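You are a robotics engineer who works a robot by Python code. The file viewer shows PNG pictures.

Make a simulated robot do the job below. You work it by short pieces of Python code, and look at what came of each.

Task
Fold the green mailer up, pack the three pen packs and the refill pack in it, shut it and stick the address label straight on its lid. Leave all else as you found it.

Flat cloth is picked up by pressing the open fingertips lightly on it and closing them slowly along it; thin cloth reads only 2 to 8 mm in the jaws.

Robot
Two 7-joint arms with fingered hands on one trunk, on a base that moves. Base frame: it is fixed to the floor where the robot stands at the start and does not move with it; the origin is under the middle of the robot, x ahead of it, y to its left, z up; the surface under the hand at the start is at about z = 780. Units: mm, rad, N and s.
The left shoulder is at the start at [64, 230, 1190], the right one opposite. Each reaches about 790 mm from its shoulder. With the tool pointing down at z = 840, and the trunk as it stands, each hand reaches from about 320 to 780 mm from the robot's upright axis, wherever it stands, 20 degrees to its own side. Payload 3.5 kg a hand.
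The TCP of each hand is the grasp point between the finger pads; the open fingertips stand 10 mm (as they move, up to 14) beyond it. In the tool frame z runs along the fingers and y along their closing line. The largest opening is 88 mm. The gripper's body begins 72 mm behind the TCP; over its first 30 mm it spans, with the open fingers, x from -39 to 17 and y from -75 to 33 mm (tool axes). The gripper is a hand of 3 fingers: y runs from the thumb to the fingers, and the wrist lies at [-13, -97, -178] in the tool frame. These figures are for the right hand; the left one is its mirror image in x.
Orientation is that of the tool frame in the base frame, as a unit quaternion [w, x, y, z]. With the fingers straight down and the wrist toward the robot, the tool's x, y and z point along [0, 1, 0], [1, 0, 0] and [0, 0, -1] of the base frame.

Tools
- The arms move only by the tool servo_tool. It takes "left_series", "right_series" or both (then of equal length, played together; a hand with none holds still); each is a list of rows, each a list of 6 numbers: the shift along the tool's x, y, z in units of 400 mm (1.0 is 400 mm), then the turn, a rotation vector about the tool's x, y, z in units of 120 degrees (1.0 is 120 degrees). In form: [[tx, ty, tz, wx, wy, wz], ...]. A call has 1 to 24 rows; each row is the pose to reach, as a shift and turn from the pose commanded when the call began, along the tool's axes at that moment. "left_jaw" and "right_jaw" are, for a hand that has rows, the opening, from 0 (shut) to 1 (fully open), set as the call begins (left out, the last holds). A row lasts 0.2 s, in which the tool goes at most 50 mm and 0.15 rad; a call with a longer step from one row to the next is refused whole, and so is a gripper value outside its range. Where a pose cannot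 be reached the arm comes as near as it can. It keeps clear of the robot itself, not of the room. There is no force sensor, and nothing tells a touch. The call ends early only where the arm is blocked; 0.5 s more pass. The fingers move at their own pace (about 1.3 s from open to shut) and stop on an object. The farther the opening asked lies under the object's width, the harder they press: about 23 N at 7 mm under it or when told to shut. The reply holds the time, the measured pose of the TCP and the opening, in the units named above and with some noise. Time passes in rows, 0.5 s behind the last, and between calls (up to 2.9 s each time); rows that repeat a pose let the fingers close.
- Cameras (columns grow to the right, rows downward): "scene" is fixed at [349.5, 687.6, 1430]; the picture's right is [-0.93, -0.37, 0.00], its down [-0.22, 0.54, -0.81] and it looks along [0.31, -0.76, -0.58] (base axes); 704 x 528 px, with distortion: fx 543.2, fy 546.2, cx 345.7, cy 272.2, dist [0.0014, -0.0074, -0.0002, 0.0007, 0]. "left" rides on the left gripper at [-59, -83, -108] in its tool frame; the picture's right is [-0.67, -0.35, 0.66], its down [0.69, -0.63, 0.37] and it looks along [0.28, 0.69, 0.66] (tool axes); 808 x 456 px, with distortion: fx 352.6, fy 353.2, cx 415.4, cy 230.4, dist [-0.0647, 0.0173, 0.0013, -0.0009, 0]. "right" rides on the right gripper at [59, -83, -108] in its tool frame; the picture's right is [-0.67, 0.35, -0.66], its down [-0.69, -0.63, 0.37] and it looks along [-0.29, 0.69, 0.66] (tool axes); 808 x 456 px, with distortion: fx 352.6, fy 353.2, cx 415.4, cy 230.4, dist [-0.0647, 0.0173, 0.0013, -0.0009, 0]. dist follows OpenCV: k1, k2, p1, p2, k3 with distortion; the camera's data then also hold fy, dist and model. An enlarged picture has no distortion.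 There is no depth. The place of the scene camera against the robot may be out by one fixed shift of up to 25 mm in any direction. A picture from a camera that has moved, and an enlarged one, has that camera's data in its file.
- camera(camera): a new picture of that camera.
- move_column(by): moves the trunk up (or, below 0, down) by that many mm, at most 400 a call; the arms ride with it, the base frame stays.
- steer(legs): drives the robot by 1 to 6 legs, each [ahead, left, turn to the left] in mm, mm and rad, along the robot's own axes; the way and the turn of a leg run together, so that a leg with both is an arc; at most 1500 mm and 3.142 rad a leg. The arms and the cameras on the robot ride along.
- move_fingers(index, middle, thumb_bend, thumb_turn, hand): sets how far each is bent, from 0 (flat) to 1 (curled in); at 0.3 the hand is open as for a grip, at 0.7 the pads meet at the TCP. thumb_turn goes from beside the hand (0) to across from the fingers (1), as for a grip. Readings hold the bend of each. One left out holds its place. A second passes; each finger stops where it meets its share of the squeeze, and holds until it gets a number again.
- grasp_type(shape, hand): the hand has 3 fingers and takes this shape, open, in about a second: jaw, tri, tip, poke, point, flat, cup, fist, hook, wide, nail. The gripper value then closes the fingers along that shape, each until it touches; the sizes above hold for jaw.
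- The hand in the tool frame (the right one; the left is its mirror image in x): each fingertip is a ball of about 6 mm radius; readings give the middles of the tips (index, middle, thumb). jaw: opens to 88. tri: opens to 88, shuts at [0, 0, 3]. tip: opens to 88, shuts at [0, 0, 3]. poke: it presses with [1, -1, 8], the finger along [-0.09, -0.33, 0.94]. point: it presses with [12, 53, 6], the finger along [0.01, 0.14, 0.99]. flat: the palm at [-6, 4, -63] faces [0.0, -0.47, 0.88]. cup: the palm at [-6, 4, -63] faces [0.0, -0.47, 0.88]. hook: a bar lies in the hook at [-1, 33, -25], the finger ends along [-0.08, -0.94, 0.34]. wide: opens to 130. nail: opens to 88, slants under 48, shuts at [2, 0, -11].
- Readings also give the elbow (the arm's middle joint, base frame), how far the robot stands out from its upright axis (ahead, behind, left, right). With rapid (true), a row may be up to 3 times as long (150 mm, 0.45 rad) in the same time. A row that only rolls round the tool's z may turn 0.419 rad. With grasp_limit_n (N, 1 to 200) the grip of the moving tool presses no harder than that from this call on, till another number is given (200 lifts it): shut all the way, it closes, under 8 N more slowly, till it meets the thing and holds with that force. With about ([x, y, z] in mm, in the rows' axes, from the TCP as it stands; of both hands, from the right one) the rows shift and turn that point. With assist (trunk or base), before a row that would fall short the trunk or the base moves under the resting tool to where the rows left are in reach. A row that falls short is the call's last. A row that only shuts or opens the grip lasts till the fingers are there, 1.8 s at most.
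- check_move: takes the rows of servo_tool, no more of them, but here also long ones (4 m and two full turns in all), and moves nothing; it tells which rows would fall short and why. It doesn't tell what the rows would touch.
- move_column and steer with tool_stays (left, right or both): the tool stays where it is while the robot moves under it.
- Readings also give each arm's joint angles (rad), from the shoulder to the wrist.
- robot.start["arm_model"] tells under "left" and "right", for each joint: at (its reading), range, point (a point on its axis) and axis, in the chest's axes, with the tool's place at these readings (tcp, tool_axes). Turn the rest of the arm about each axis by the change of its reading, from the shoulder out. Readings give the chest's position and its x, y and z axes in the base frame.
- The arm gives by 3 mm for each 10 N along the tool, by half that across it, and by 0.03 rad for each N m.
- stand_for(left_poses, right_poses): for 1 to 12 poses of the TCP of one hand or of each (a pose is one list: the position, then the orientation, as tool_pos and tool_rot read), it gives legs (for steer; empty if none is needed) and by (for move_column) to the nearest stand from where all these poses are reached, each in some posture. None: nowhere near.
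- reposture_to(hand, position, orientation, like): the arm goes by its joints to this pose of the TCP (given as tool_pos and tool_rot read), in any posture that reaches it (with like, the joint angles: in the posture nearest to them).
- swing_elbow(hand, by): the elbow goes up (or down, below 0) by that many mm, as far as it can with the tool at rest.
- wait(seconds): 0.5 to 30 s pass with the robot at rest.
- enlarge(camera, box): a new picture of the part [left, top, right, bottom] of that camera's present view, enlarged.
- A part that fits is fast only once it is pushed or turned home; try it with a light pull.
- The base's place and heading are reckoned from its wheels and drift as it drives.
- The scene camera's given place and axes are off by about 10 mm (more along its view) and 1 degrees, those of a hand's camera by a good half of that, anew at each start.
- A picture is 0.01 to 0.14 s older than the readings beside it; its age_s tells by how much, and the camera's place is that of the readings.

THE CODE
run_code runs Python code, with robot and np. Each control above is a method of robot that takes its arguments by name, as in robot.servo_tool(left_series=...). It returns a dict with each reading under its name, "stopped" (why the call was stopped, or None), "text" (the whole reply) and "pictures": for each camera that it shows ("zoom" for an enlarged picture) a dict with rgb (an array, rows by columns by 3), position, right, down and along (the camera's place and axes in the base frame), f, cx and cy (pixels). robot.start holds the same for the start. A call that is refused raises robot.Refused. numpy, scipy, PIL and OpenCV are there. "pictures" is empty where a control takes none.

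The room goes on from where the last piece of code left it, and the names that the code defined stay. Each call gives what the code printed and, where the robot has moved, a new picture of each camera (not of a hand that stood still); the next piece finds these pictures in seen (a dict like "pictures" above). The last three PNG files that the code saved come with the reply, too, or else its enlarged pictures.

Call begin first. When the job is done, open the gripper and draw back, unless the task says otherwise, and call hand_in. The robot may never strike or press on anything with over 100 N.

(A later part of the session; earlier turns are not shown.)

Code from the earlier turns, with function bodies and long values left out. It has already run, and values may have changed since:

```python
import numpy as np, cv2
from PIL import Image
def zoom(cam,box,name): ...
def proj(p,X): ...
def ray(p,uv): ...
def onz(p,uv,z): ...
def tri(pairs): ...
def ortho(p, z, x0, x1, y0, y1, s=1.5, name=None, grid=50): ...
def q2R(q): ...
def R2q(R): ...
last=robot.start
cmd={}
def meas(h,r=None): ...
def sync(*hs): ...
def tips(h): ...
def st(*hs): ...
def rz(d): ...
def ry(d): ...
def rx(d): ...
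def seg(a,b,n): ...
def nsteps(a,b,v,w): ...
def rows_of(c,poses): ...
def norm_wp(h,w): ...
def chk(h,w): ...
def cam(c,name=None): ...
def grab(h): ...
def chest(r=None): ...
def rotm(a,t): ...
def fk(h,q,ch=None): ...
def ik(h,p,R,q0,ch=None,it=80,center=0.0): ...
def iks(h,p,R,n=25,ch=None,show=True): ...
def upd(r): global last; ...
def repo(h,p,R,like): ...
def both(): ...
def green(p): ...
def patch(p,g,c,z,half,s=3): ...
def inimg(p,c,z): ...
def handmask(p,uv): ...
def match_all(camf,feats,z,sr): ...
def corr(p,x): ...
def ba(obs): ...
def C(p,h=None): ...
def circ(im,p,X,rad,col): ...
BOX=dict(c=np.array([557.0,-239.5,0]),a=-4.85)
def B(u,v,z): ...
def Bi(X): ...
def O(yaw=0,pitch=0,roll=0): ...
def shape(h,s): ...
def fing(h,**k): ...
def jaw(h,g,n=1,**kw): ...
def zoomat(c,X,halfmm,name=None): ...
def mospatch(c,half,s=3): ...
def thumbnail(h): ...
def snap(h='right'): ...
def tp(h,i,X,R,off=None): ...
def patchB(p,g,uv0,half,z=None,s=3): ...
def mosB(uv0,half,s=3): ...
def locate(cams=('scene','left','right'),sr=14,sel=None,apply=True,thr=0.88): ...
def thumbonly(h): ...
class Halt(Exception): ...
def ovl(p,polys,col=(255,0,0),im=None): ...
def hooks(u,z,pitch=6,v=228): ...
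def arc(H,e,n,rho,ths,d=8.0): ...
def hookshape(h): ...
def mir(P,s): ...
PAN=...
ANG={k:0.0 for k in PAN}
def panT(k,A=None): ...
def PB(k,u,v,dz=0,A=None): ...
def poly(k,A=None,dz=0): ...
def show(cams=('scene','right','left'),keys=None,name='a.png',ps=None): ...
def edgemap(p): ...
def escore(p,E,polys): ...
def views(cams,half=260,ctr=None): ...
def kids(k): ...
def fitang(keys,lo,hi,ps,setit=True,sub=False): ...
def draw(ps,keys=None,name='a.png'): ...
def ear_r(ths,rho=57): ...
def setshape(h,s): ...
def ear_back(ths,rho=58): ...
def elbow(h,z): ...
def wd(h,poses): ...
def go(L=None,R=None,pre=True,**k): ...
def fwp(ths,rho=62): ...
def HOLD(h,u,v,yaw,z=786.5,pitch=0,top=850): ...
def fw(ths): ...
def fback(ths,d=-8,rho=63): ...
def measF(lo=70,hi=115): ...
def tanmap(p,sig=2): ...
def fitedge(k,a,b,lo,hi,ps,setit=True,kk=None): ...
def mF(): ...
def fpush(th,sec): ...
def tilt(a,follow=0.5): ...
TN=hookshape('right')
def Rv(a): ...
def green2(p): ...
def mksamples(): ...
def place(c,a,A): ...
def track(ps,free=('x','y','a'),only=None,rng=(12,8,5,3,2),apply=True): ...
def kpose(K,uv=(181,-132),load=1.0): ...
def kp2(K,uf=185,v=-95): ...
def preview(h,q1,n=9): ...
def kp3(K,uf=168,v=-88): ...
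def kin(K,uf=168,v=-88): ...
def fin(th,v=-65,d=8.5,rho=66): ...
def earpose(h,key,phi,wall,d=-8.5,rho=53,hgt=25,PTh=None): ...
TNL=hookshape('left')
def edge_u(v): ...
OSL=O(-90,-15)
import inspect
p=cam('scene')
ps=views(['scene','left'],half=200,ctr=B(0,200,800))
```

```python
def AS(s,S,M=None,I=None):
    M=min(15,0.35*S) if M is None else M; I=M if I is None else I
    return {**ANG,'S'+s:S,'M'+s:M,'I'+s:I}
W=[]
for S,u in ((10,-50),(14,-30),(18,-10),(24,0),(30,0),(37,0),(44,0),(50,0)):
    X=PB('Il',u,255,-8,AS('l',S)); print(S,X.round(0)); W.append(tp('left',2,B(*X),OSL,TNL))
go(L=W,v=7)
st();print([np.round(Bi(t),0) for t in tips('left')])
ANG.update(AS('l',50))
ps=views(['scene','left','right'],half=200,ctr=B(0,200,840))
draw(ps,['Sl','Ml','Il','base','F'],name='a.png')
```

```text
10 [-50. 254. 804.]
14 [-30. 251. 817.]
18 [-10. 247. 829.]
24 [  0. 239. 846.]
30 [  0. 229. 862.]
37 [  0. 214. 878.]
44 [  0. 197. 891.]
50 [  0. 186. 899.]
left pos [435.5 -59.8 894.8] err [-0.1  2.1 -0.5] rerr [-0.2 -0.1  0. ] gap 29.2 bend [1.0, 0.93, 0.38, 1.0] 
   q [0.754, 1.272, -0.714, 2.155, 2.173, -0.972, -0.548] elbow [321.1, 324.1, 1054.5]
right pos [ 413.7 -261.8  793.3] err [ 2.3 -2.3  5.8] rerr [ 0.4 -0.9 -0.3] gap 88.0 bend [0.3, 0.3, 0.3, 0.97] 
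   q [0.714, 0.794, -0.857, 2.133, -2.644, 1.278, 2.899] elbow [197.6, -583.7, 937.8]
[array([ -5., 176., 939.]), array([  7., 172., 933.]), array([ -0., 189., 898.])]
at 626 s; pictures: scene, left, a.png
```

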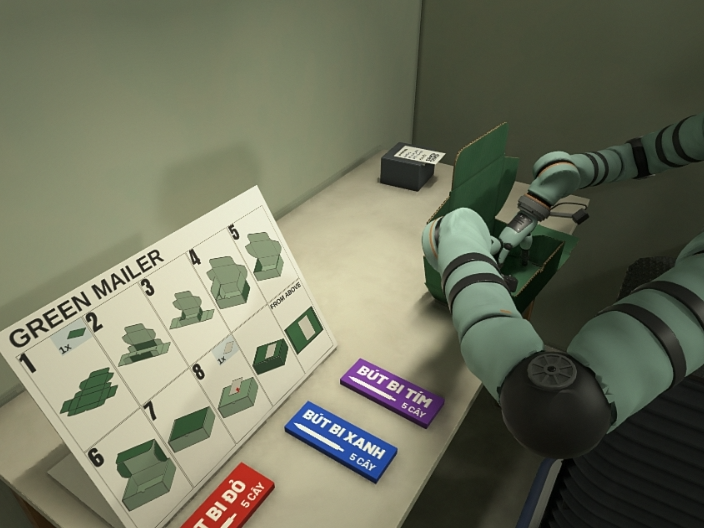

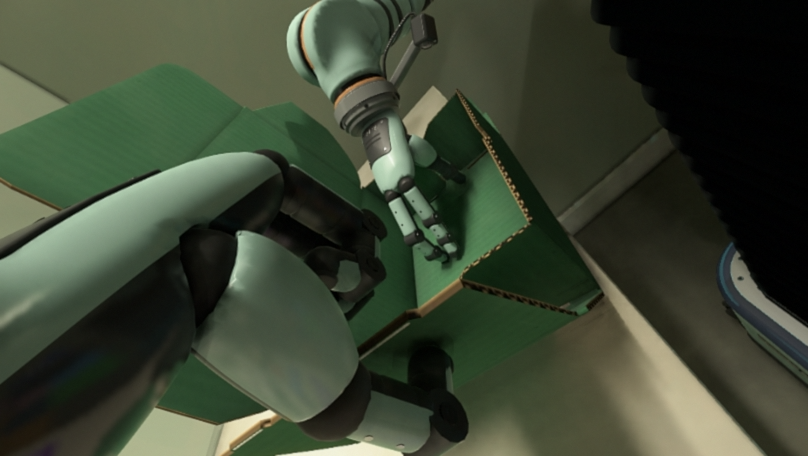

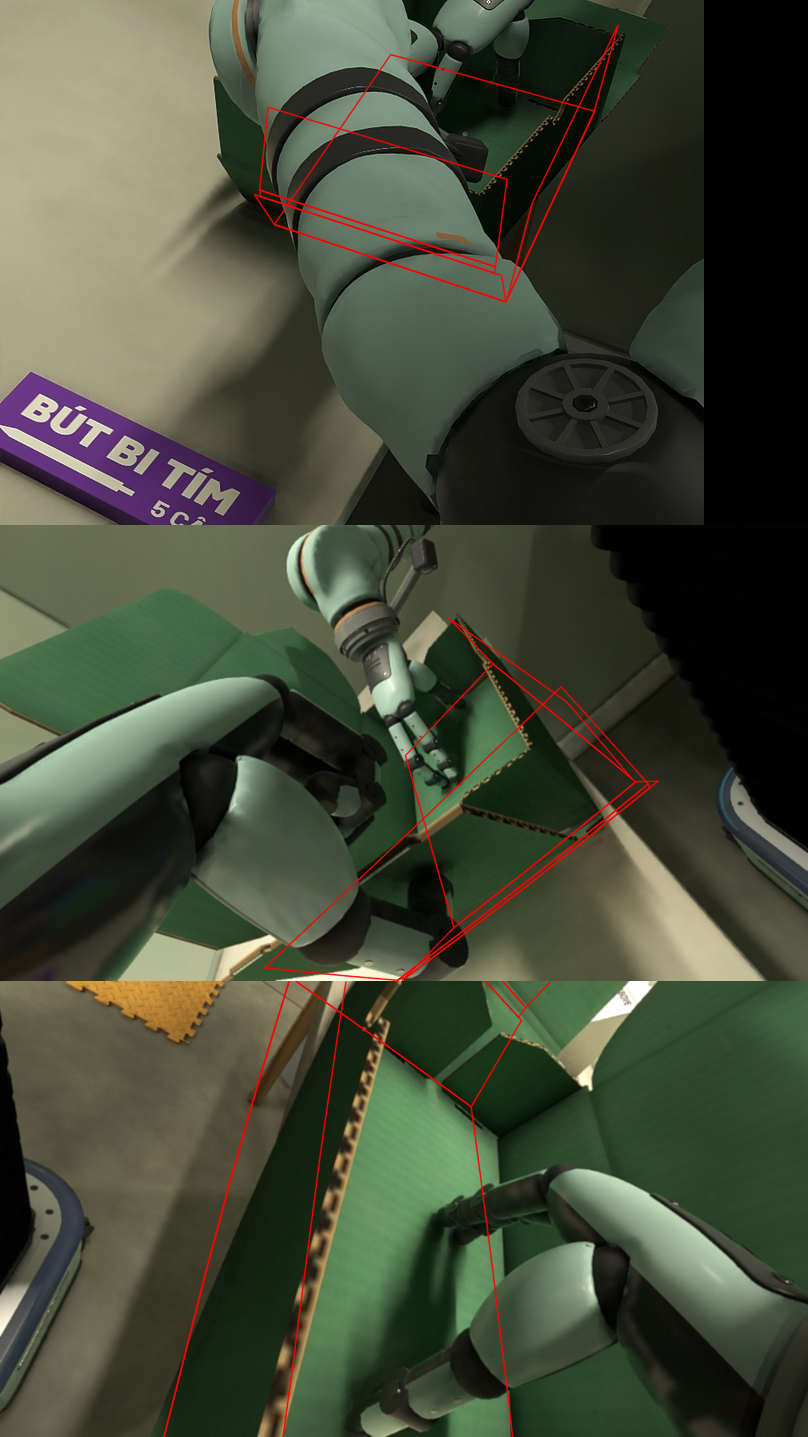

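```python
pl,pr,psn=ps[1],ps[2],ps[0]
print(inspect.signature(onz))
for nm,p,uv,z in (('FL bottom',pl,(603,295),781),('FL top',pl,(530,222),856),('FR top',pl,(457,90),856),('BL bottom R',pr,(498,1135-981),783),('FL top R',pr,(385,1020-981),856),('FR top S',psn,(620,35),856)):
    X=onz(p,uv,z); print(nm,np.round(X,0),np.round(Bi(X),0))
```

```text
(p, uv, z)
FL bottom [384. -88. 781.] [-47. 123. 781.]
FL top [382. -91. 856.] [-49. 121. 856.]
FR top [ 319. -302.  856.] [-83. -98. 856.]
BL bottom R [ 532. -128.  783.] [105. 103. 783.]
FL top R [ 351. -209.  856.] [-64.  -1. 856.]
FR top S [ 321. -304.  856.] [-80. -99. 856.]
at 626 s; pictures: none, as the robot has not moved
```

```python
c=B(11,0,0); BOX.update(c=np.array([c[0],c[1],0]),a=BOX['a']-9)
ANG.update(Sl=50,Ml=12,Il=12)
ps=views(['scene','left','right'],half=260,ctr=B(0,50,860))
track(ps,free=('x','y','a','Sl','Ml','Il','K','lid'))
draw(ps,name='a.png'); print(BOX,Bi(tips('left')[2]),[Bi(t) for t in tips('right')])
```

```text
track {'x': (422.8, 0.4), 'y': (-221.3, 0.7), 'a': (-16.4, 0.1), 'Sl': (55.0, 1.4), 'Ml': (12.7, 16.9), 'Il': (3.3, 17.1), 'K': (89.9, 0.8), 'lid': (0.7, 1.1)} n [211, 226, 49] med 0.52
{'c': array([ 422.828, -221.287,    0.   ]), 'a': np.float64(-16.363620550161805)} [-38.519 188.632 897.794] [array([ 14.306,   6.36 , 791.7  ]), array([ 27.469,   2.73 , 789.72 ]), array([-14.38 , -88.641, 791.44 ])]
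at 626 s; pictures: a.png
```

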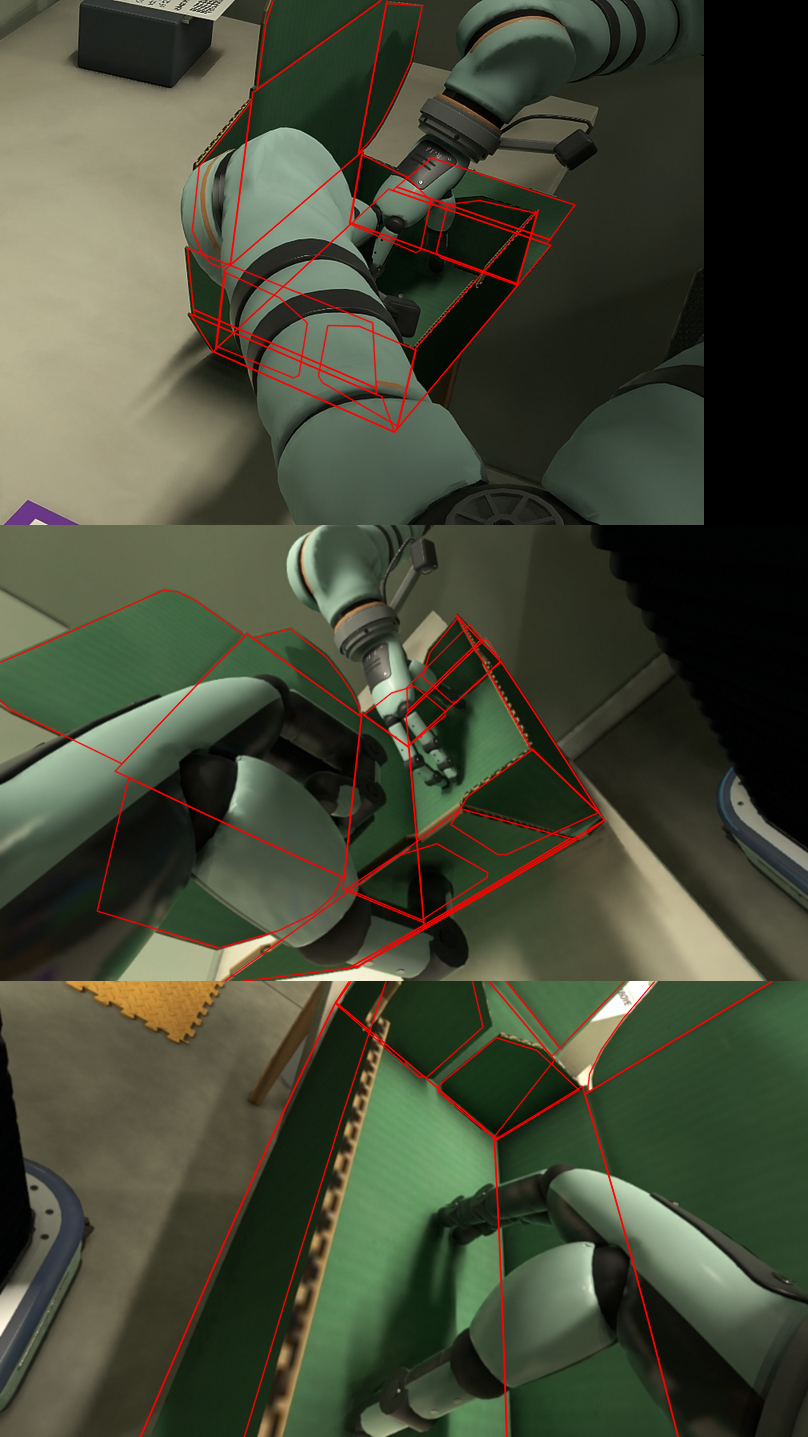

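```python
OSL=O(-90,-15)
W=[]
for S,m,u,r in ((60,9,-37,254),(68,10,-35,253),(76,11,-33,252),(84,12,-31,251),(90,13,-29,250),(91,19,-27,249),(91,25,-25,248)):
    X=PB('Il',u,r,-8,AS('l',S,m)); print(S,m,X.round(0)); W.append(tp('left',2,B(*X),OSL,TNL))
go(L=W,v=7)
st();print([np.round(Bi(t),0) for t in tips('left')])
ANG.update(AS('l',90,25))
ps=views(['scene','left','right'],half=260,ctr=B(0,50,860))
track(ps,free=('x','y','a','Sl','Ml','Il','K','lid'))
draw(ps,['Sl','Ml','Il','base','F'],name='a.png')
```

```text
60 9 [-37. 176. 905.]
68 10 [-35. 156. 911.]
76 11 [-33. 136. 914.]
84 12 [-31. 115. 914.]
90 13 [-29. 100. 912.]
91 19 [-27.  88. 906.]
91 25 [-25.  79. 899.]
left pos [ 413.4 -167.3  897.8] err [ 0.1 -0.7  2. ] rerr [-0.2 -0.   0.1] gap 29.0 bend [1.0, 0.93, 0.38, 1.0] 
   q [1.005, 0.953, -0.904, 2.094, 1.976, -1.033, -0.312] elbow [388.7, 240.0, 1023.1]
right pos [ 413.  -261.6  791.1] err [ 1.6 -2.1  3.6] rerr [ 0.2 -0.8 -0.3] gap 87.5 bend [0.3, 0.3, 0.3, 0.97] 
   q [0.716, 0.792, -0.859, 2.131, -2.644, 1.279, 2.899] elbow [200.9, -583.1, 938.6]
[array([-29.,  67., 942.]), array([-17.,  63., 936.]), array([-25.,  80., 901.])]
track {'x': (423.3, 0.5), 'y': (-220.9, 1.0), 'a': (-16.5, 0.2), 'Sl': (94.1, 2.6), 'Ml': (28.0, 57.1), 'Il': (16.2, 59.3), 'K': (89.6, 1.0), 'lid': (0.9, 1.5)} n [213, 58, 41] med 0.55
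at 630 s; pictures: scene, left, a.png
```

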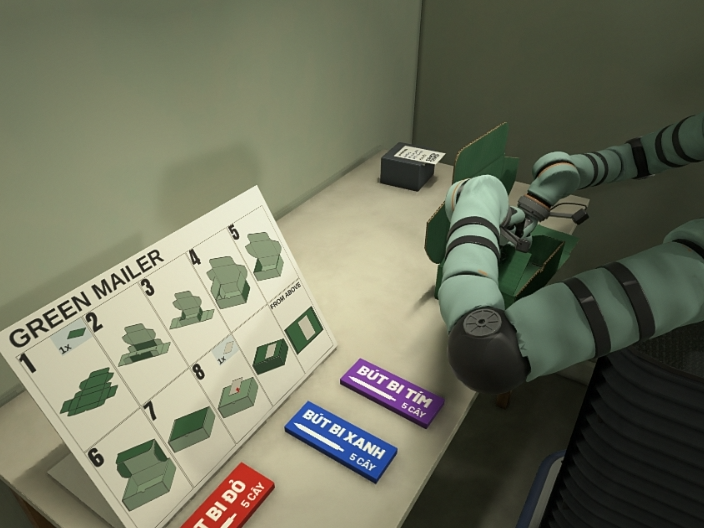

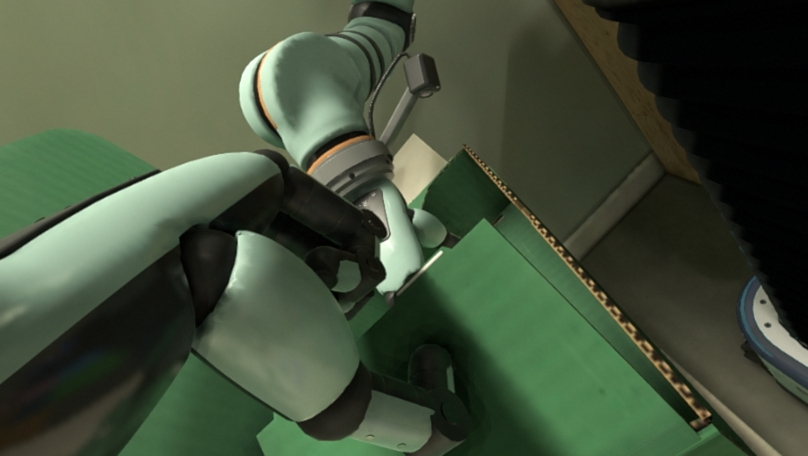

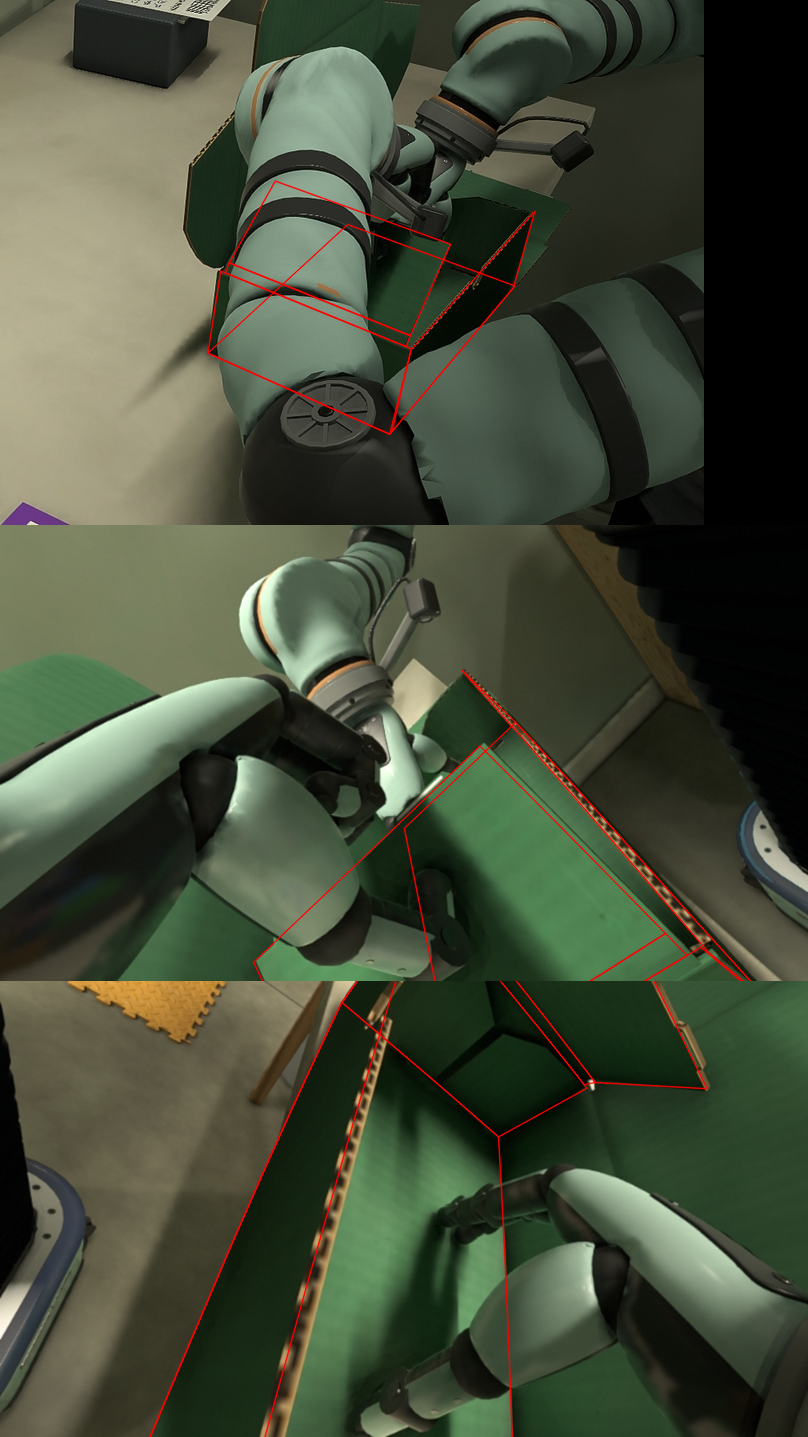

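```python
W=[]
for m,u,r,pt in ((30,-23,248,-13),(36,-21,248,-10),(42,-19,248,-7),(48,-17,248,-3),(54,-15,248,0)):
    X=PB('Il',u,r,-8,AS('l',92,m)); print(m,X.round(0)); W.append(tp('left',2,B(*X),O(-90,pt),TNL))
go(L=W,v=6)
st();print([np.round(Bi(t),0) for t in tips('left')])
ANG.update(AS('l',92,54))
ps=views(['scene','left','right'],half=260,ctr=B(0,50,860))
track(ps,free=('x','y','a','Sl','Ml','Il','K','lid'))
draw(ps,['Sl','Ml','Il','base','F'],name='a.png')
```

```text
30 [-23.  71. 892.]
36 [-21.  65. 882.]
42 [-19.  61. 872.]
48 [-17.  59. 861.]
54 [-15.  59. 850.]
left pos [ 416.6 -185.1  839.9] err [-1.7  1.4  0.6] rerr [ 0.1 -0.  -0.1] gap 28.9 bend [1.0, 0.93, 0.38, 1.0] 
   q [1.15, 0.801, -1.117, 1.984, 1.761, -1.168, -0.077] elbow [421.0, 189.2, 1020.8]
right pos [ 413.1 -261.9  791.5] err [ 1.7 -2.4  4. ] rerr [ 0.5 -0.8 -0.2] gap 87.3 bend [0.3, 0.3, 0.3, 0.97] 
   q [0.716, 0.792, -0.859, 2.133, -2.642, 1.278, 2.899] elbow [200.9, -583.1, 938.6]
[array([-21.,  37., 888.]), array([-10.,  36., 880.]), array([-17.,  61., 851.])]
track {'x': (423.4, 0.6), 'y': (-221.0, 0.9), 'a': (-16.6, 0.2), 'Sl': (94.0, 4.6), 'Ml': (56.1, 60.1), 'Il': (47.9, 61.0), 'K': (90.2, 1.2), 'lid': (-0.1, 1.7)} n [122, 71, 55] med 0.42
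at 634 s; pictures: scene, left, a.png
```

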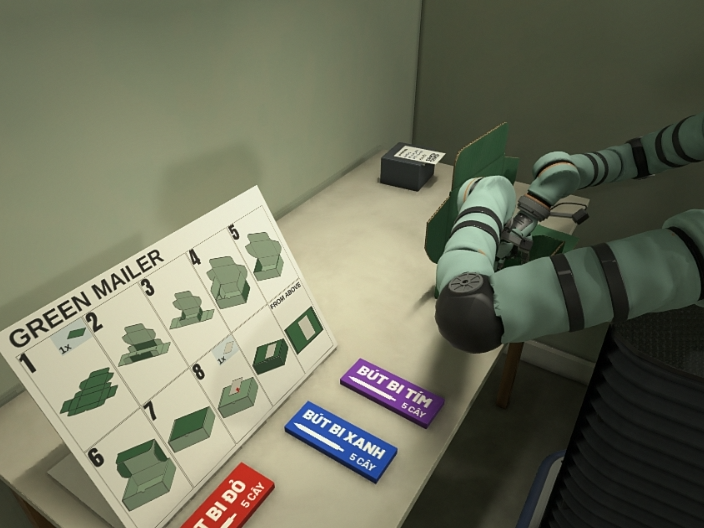

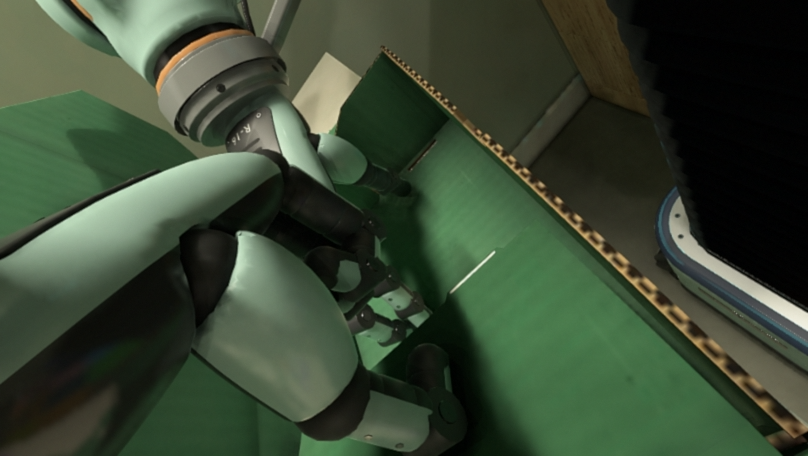

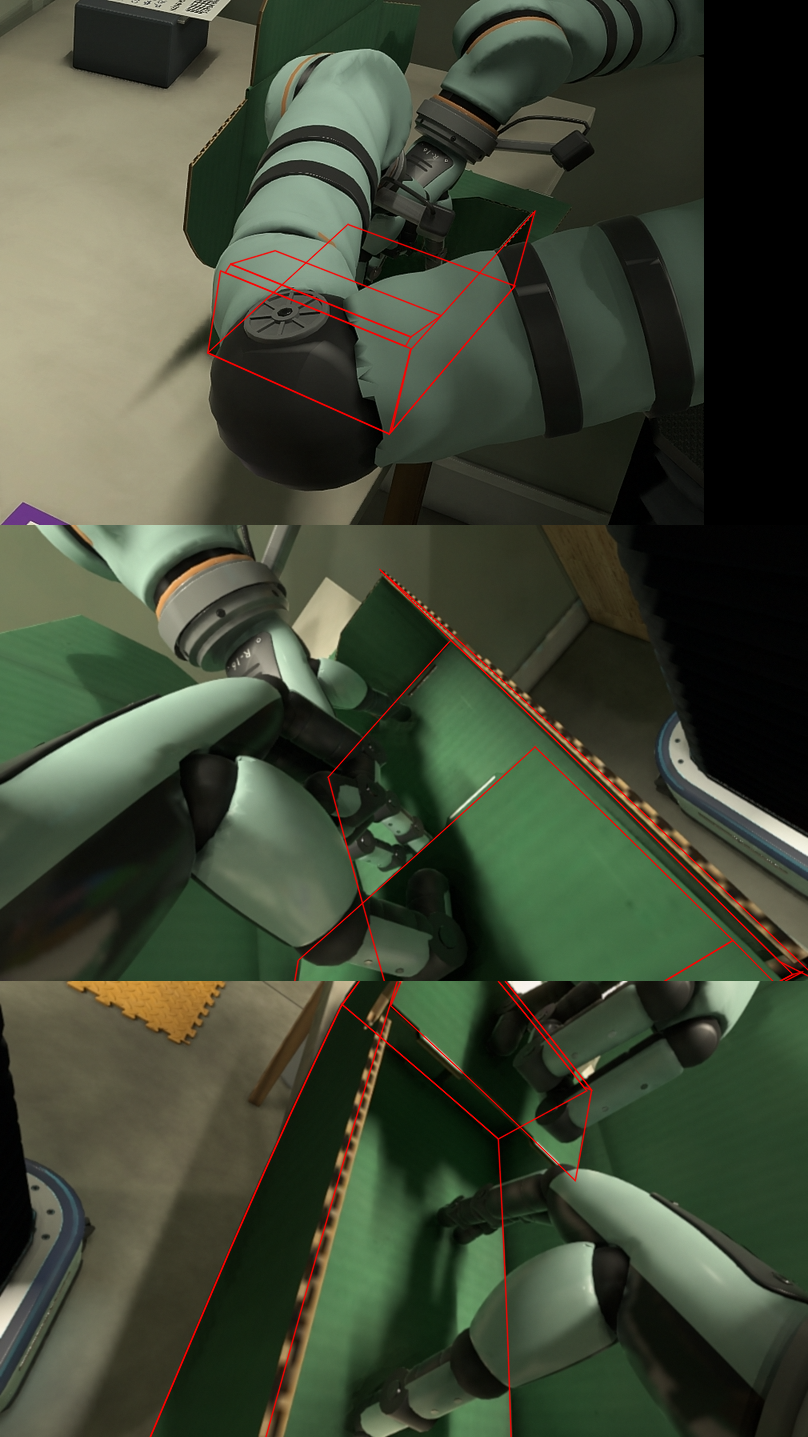

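```python
p=ps[1]; P,Rm=meas('left')
def tool_hit(p,uv,P,Rm,x0):
    d=Rm.inv().apply(ray(p,uv)); o=Rm.inv().apply(p['position']-P); s=(x0-o[0])/d[0]; return o+s*d
for uv,x0 in (((447,415),-8),((430,360),0),((345,395),-8)):
    print(uv,np.round(tool_hit(p,uv,P,Rm,x0),1))
```

```text
(p, uv)
(447, 415) [ -8.  -46.5 -22.9]
(430, 360) [  0.  -24.4  -7.2]
(345, 395) [ -8.  -43.2 -52.2]
at 634 s; pictures: none, as the robot has not moved
```

```python
for yaw in (70,50,40,30,15,0):
    w=[(B(0,-58,800),O(yaw,0))]
    print(yaw,wd('right',w),chk('right',w)[:160].replace('\n',' '))
```

```text
70 [327] every row is in reach right fingertips at the last pose, as now bent (base frame): [[432.0, -236.0, 799.0], [444.0, -243.0, 797.0], [377.0, -318.0, 800.0]]
50 [305] right hand would fall short: row 1 (row 1: joint 5, 7 at its end (1 is at the shoulder); short by 8.0 mm and 0.157 rad; another posture of the arm reaches the l
40 [298] right hand would fall short: row 1 (row 1: joint 5, 7 at its end (1 is at the shoulder); short by 13.0 mm and 0.332 rad; another posture of the arm reaches the 
30 [295] right hand would fall short: row 1 (row 1: joint 5, 7 at its end (1 is at the shoulder); short by 15.0 mm and 0.506 rad; another posture of the arm reaches the 
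15 [297] right hand would fall short: row 1 (row 1: joint 5, 7 at its end (1 is at the shoulder); short by 16.0 mm and 0.785 rad; another posture of the arm reaches the 
0 [306] right hand would fall short: row 1 (row 1: joint 5, 7 at its end (1 is at the shoulder); short by 17.0 mm and 1.03 rad; another posture of the arm reaches the l
at 634 s; pictures: scene
```

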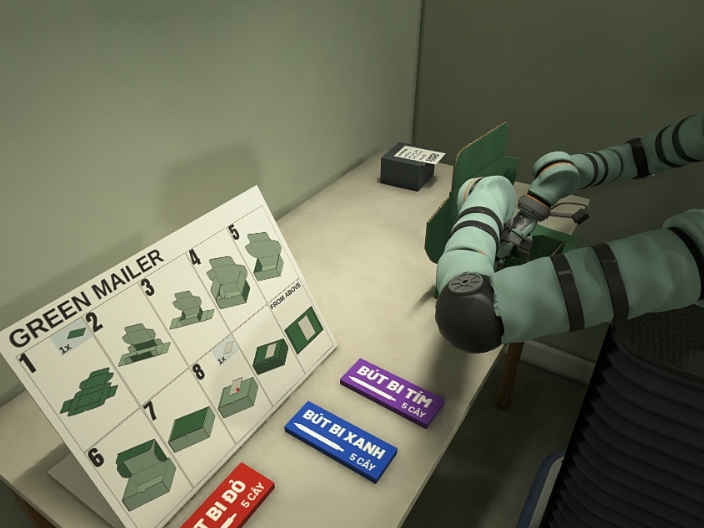

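```python
print(Bi(meas('right')[0]))
p0=cmd['right'][0].copy()
go(R=(p0+[0,0,14],None),v=8)
jaw('right',0.45,4)
go(R=(B(0,-68,802),O(75,0)),v=10)
print([np.round(Bi(t),0) for t in tips('right')], last['right_fingertips'])
ps=views(['right'])
Image.fromarray(ps[0]['rgb']).save('b.png')
```

```text
[  1.812 -42.11  791.5  ]
[array([  3., -45., 800.]), array([ 16., -49., 800.]), array([ -6., -96., 801.])] [[4.9, 26.0, 4.0], [-8.4, 25.2, 4.1], [-0.2, -25.9, 2.5]]
at 637 s; pictures: scene, right, b.png
```

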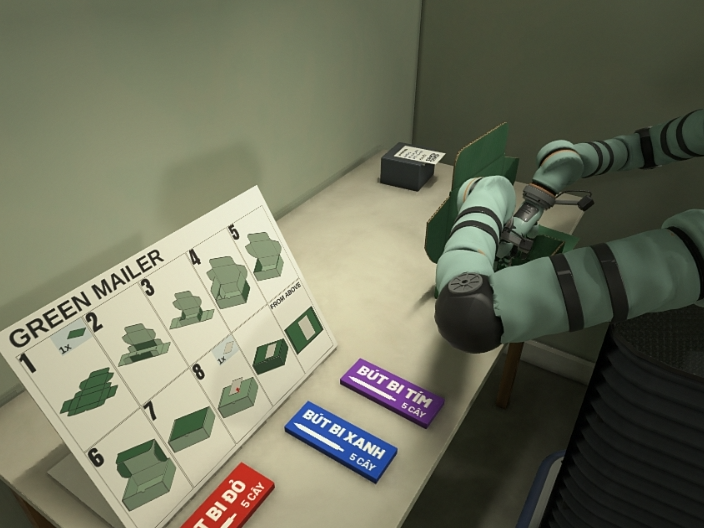

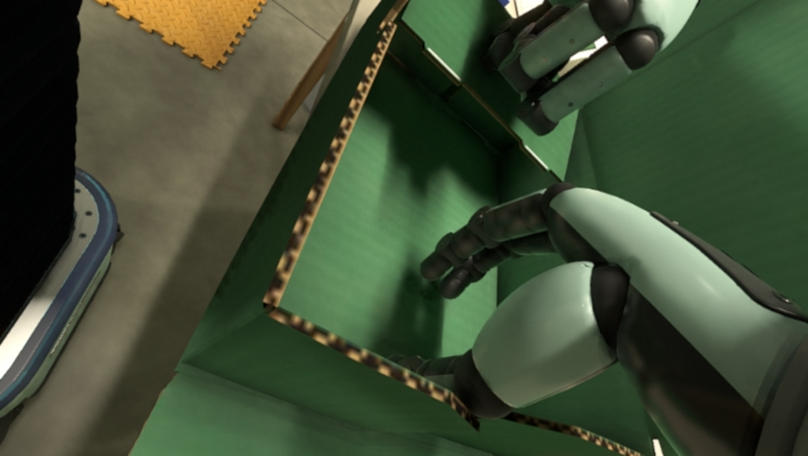

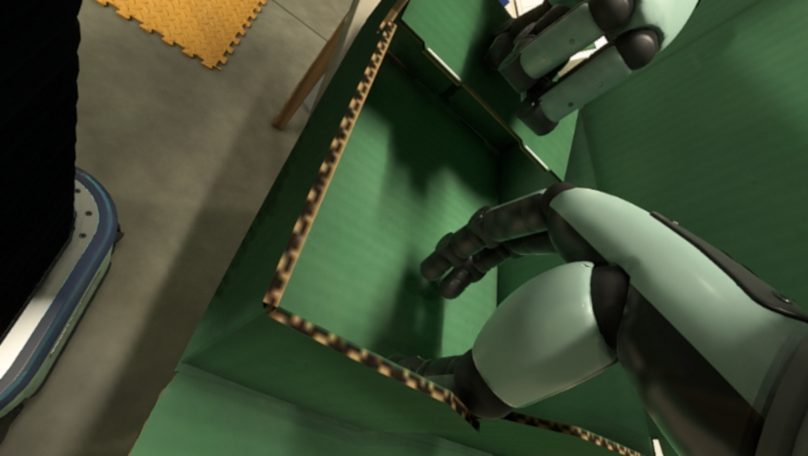

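```python
go(R=(B(0,-60,800),None),v=10); go(R=(B(0,-60,788),None),v=5)
KN=np.array([0,-46,-23.])
def kpose(h,s,S,m,u,rho,R):
    sg=1 if s=='l' else -1
    A=AS(s,S,m); X0=B(*PB('I'+s,u,sg*(199+rho),-1.5,A)); n=B(*PB('I'+s,u,sg*(199+rho),-2.5,A))-X0
    T=TNL if h=='left' else TN
    a,b=R.apply(T),R.apply(KN)
    if n@a-6.5<n@b-8.5: return (X0+n*6.5-a,R)
    return (X0+n*8.5-b,R)
W=[]
for m,u,r,pt in ((58,-13,50,2),(62,-11,51,3),(66,-9,46,3),(70,-7,44,3)):
    w=kpose('left','l',92,m,u,r,O(-90,pt)); print(m,Bi(w[0]).round(0),Bi(w[0]+w[1].apply(TNL)).round(0)); W.append(w)
print(Bi(cmd['left'][0]))
go(L=W,v=5)
st()
ANG.update(AS('l',92,70))
upd(robot.wait(seconds=10))
ps=views(['scene','left','right'],half=260,ctr=B(0,50,860))
track(ps,free=('x','y','a','Sl','Ml','Il','K','lid'))
draw(ps,['Sl','Ml','Il','base','F'],name='a.png')
```

```text
58 [-13.  32. 831.] [-13.  60. 843.]
62 [-11.  15. 811.] [-11.  42. 824.]
66 [ -9.  22. 808.] [-10.  49. 820.]
70 [ -7.  27. 804.] [ -8.  54. 816.]
[-14.637  31.609 839.287]
left pos [ 424.2 -192.6  803.2] err [-0.2  0.4 -0.3] rerr [ 0.2 -0.1 -0. ] gap 28.4 bend [1.0, 0.93, 0.38, 1.0] 
   q [1.133, 0.728, -1.169, 1.888, 1.696, -1.169, -0.096] elbow [414.5, 171.9, 1005.4]
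right pos [ 406.3 -281.   793.8] err [ 0.  -2.5  5.8] rerr [-0.  -0.1 -0.5] gap 39.8 bend [0.52, 0.52, 0.52, 1.0] 
   q [0.696, 0.85, -0.827, 2.135, -2.525, 1.255, 2.78] elbow [189.0, -597.9, 948.2]
track {'x': (423.9, 0.7), 'y': (-221.6, 0.8), 'a': (-16.6, 0.2), 'Sl': (94.3, 4.0), 'Ml': (75.7, 32.3), 'Il': (63.8, 33.0), 'K': (90.5, 1.1), 'lid': (-0.2, 1.7)} n [154, 66, 37] med 0.52
at 652 s; pictures: scene, right, left, a.png
```

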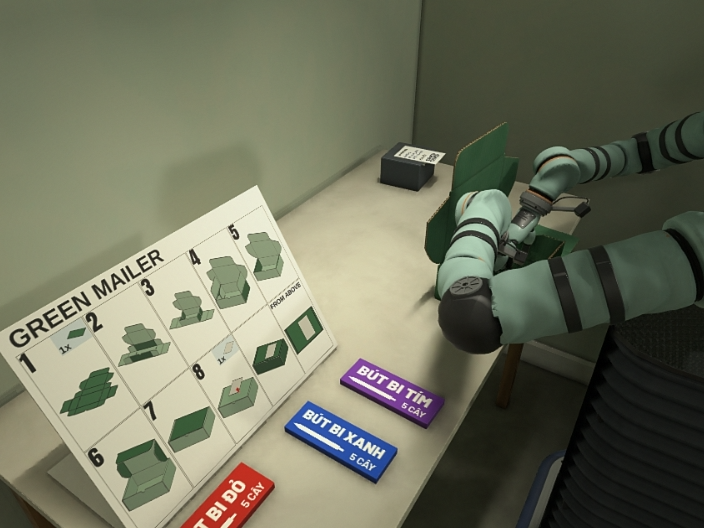

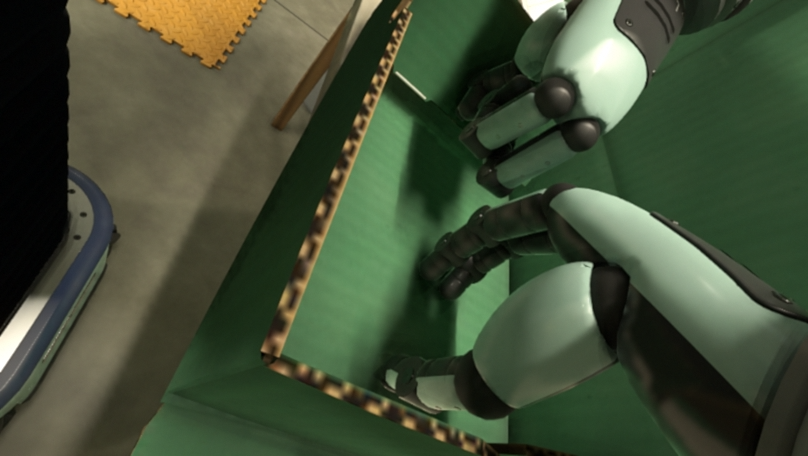

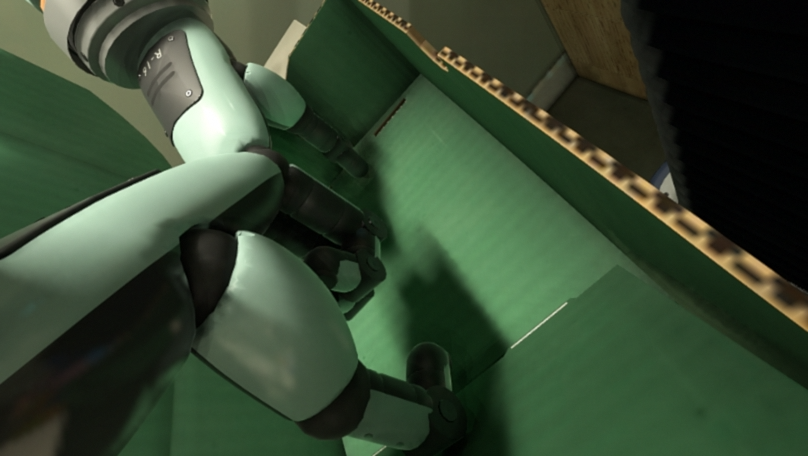

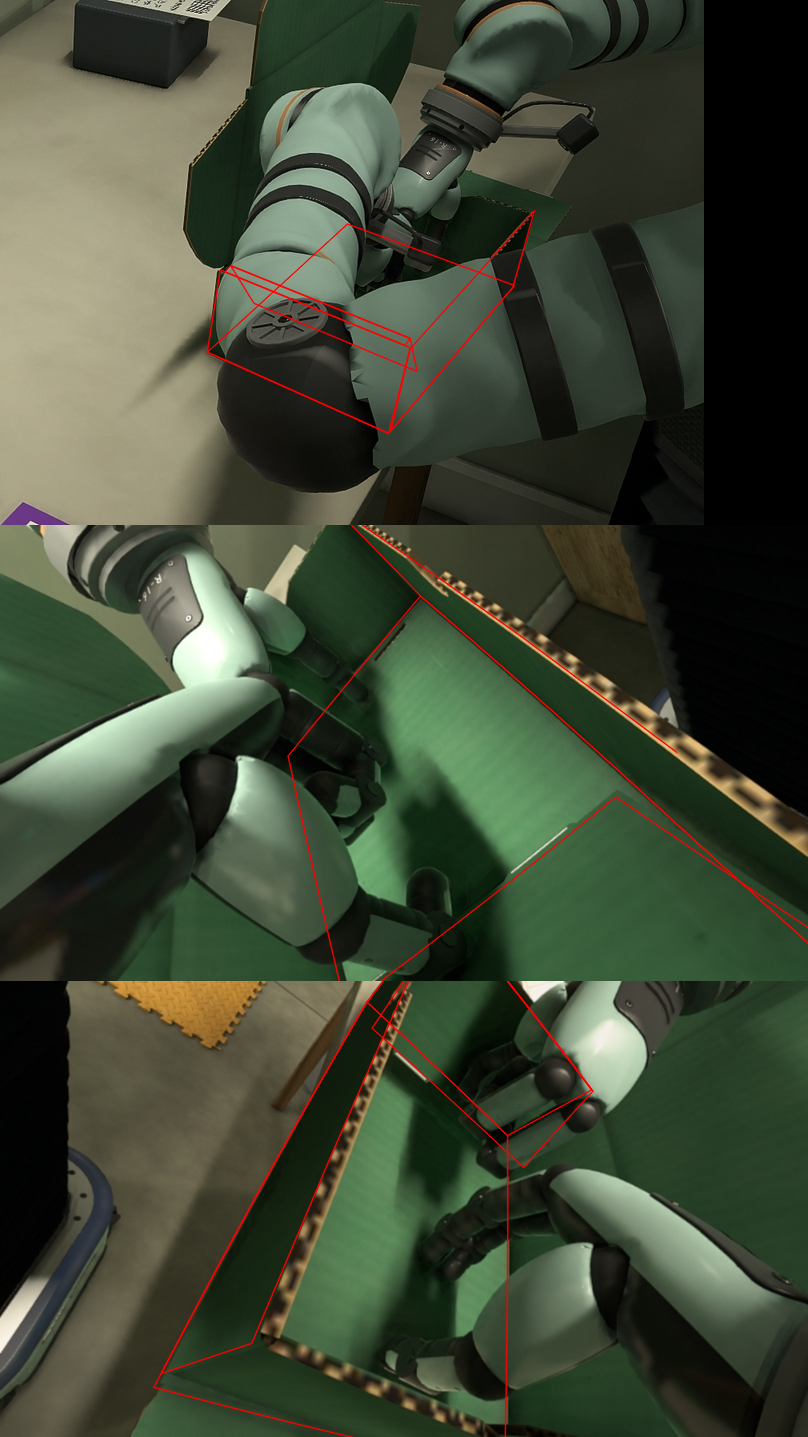

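```python
W=[]
for m,u,r,pt in ((73,-5,45,5),(76,-3,46,7),(79,-2,47,9),(82,-1,48,10)):
    w=kpose('left','l',92,m,u,r,O(-90,pt)); print(m,Bi(w[0]).round(0),Bi(w[0]+w[1].apply(KN)).round(0)); W.append(w)
go(L=W,v=4)
st()
ANG.update(AS('l',92,82))
upd(robot.wait(seconds=4))
ps=views(['scene','left','right'],half=260,ctr=B(0,50,860))
track(ps,free=('x','y','a','Sl','Ml','Il','K','lid'))
draw(ps,['Sl','Ml','Il','base','F'],name='a.png')
```

```text
73 [ -5.  31. 797.] [ -5.  74. 824.]
76 [ -3.  35. 791.] [ -3.  77. 820.]
79 [ -2.  39. 786.] [ -2.  81. 815.]
82 [ -1.  44. 781.] [ -1.  85. 812.]
left pos [ 434.5 -179.8  780.7] err [-0.9 -0.5 -0.3] rerr [ 0.1  0.2 -0. ] gap 28.6 bend [1.0, 0.93, 0.38, 1.0] 
   q [1.169, 0.702, -1.232, 1.829, 1.679, -1.237, -0.063] elbow [418.4, 157.1, 1010.2]
right pos [ 406.6 -281.   793.3] err [ 0.3 -2.5  5.3] rerr [-0.1 -0.2 -0.4] gap 41.0 bend [0.51, 0.52, 0.51, 1.0] 
   q [0.698, 0.85, -0.827, 2.135, -2.524, 1.257, 2.779] elbow [189.2, -595.9, 946.7]
track {'x': (424.6, 0.8), 'y': (-221.0, 0.9), 'a': (-16.6, 0.2), 'Sl': (103.1, 19.7), 'Ml': (103.5, 38.2), 'Il': (67.2, 36.9), 'K': (91.3, 1.2), 'lid': (-1.0, 1.8)} n [131, 46, 37] med 0.52
at 658 s; pictures: scene, left, a.png
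```

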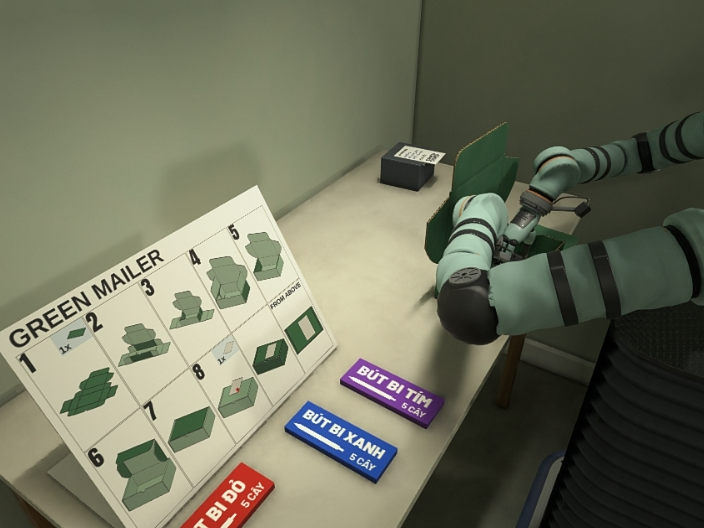

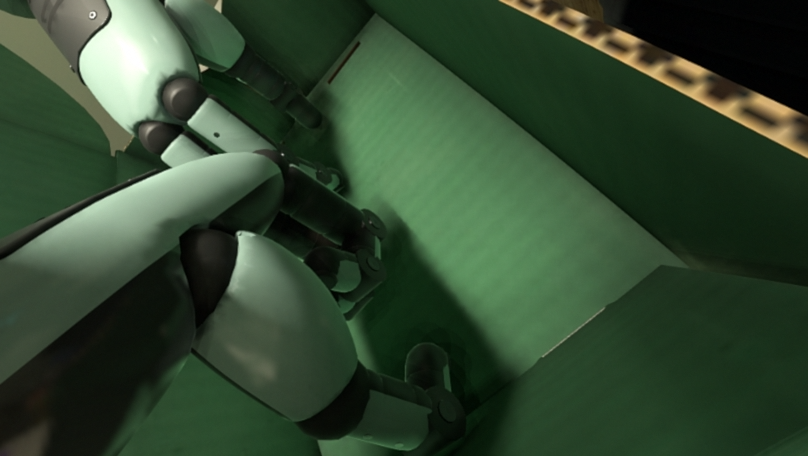

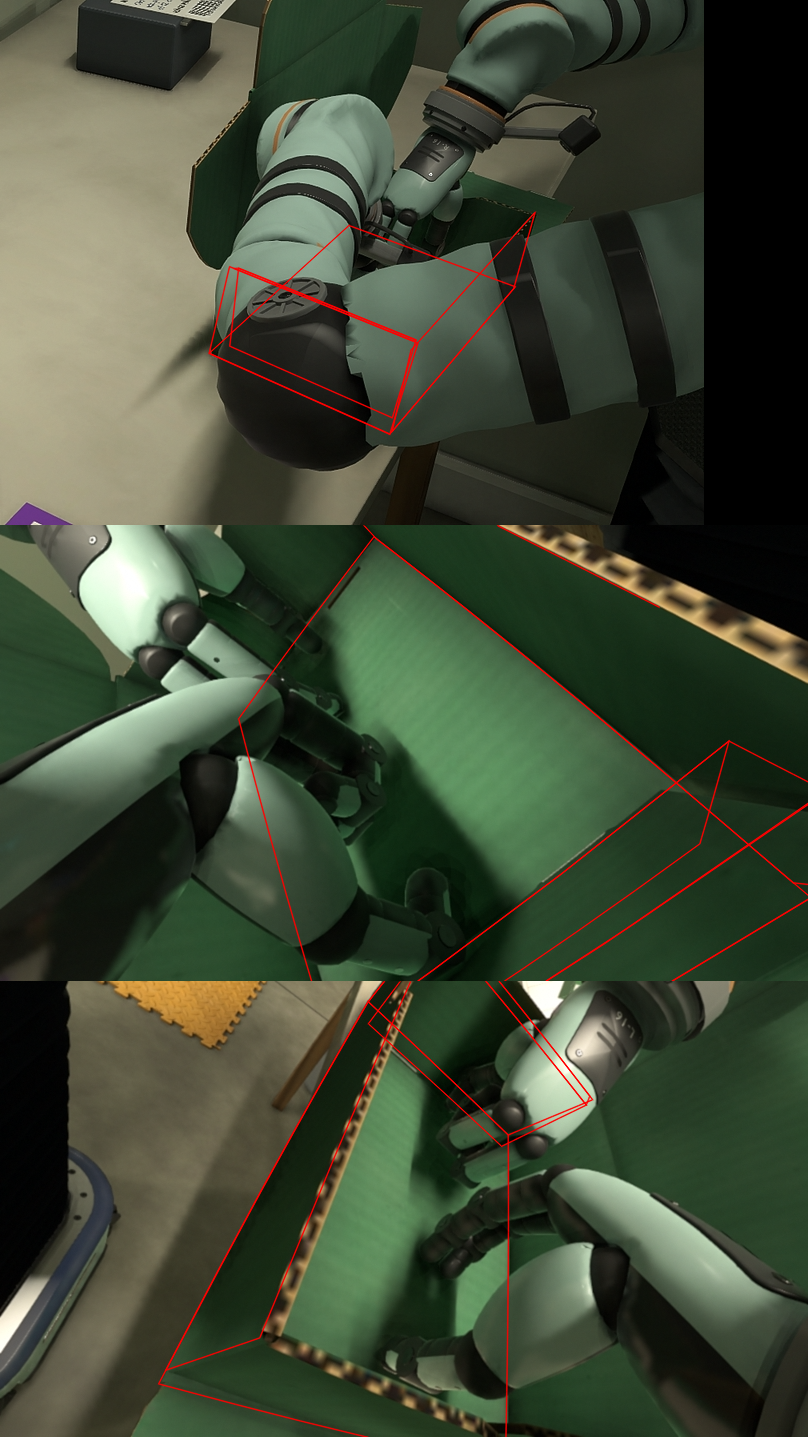

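```python
def kn(h,u,v,z,R): return (B(u,v,z)-R.apply(KN),R)
RK=O(-90,10)
go(L=[kn('left',0,90,812,RK),kn('left',0,95,812,RK),kn('left',0,100,812,RK)],v=3)
st()
ANG.update(AS('l',91,89))
ps=views(['scene','left','right'],half=260,ctr=B(0,50,860))
track(ps,free=('x','y','a','K','lid'))
draw(ps[1:],['Sl','Ml','Il','base','F'],name='a.png')
zoomat('left',B(-40,108,785),50,'b.png');
```

```text
left pos [ 440.2 -166.7  784.1] err [-1.2 -1.9  2.7] rerr [ 0.3 -0.3 -0.1] gap 26.2 bend [1.0, 0.93, 0.38, 1.0] 
   q [1.161, 0.742, -1.225, 1.85, 1.689, -1.237, -0.086] elbow [422.3, 169.0, 1012.8]
right pos [ 406.6 -280.6  793.1] err [ 0.3 -2.1  5.1] rerr [ 0.1 -0.4 -0.2] gap 41.3 bend [0.51, 0.52, 0.5, 0.99] 
   q [0.696, 0.848, -0.827, 2.133, -2.524, 1.251, 2.777] elbow [190.2, -599.1, 946.6]
track {'x': (425.9, 0.6), 'y': (-213.5, 0.9), 'a': (-17.0, 0.2), 'K': (90.5, 1.1), 'lid': (-0.2, 1.6)} n [137, 51, 38] med 0.48
at 660 s; pictures: scene, right, left, a.png, b.png
```

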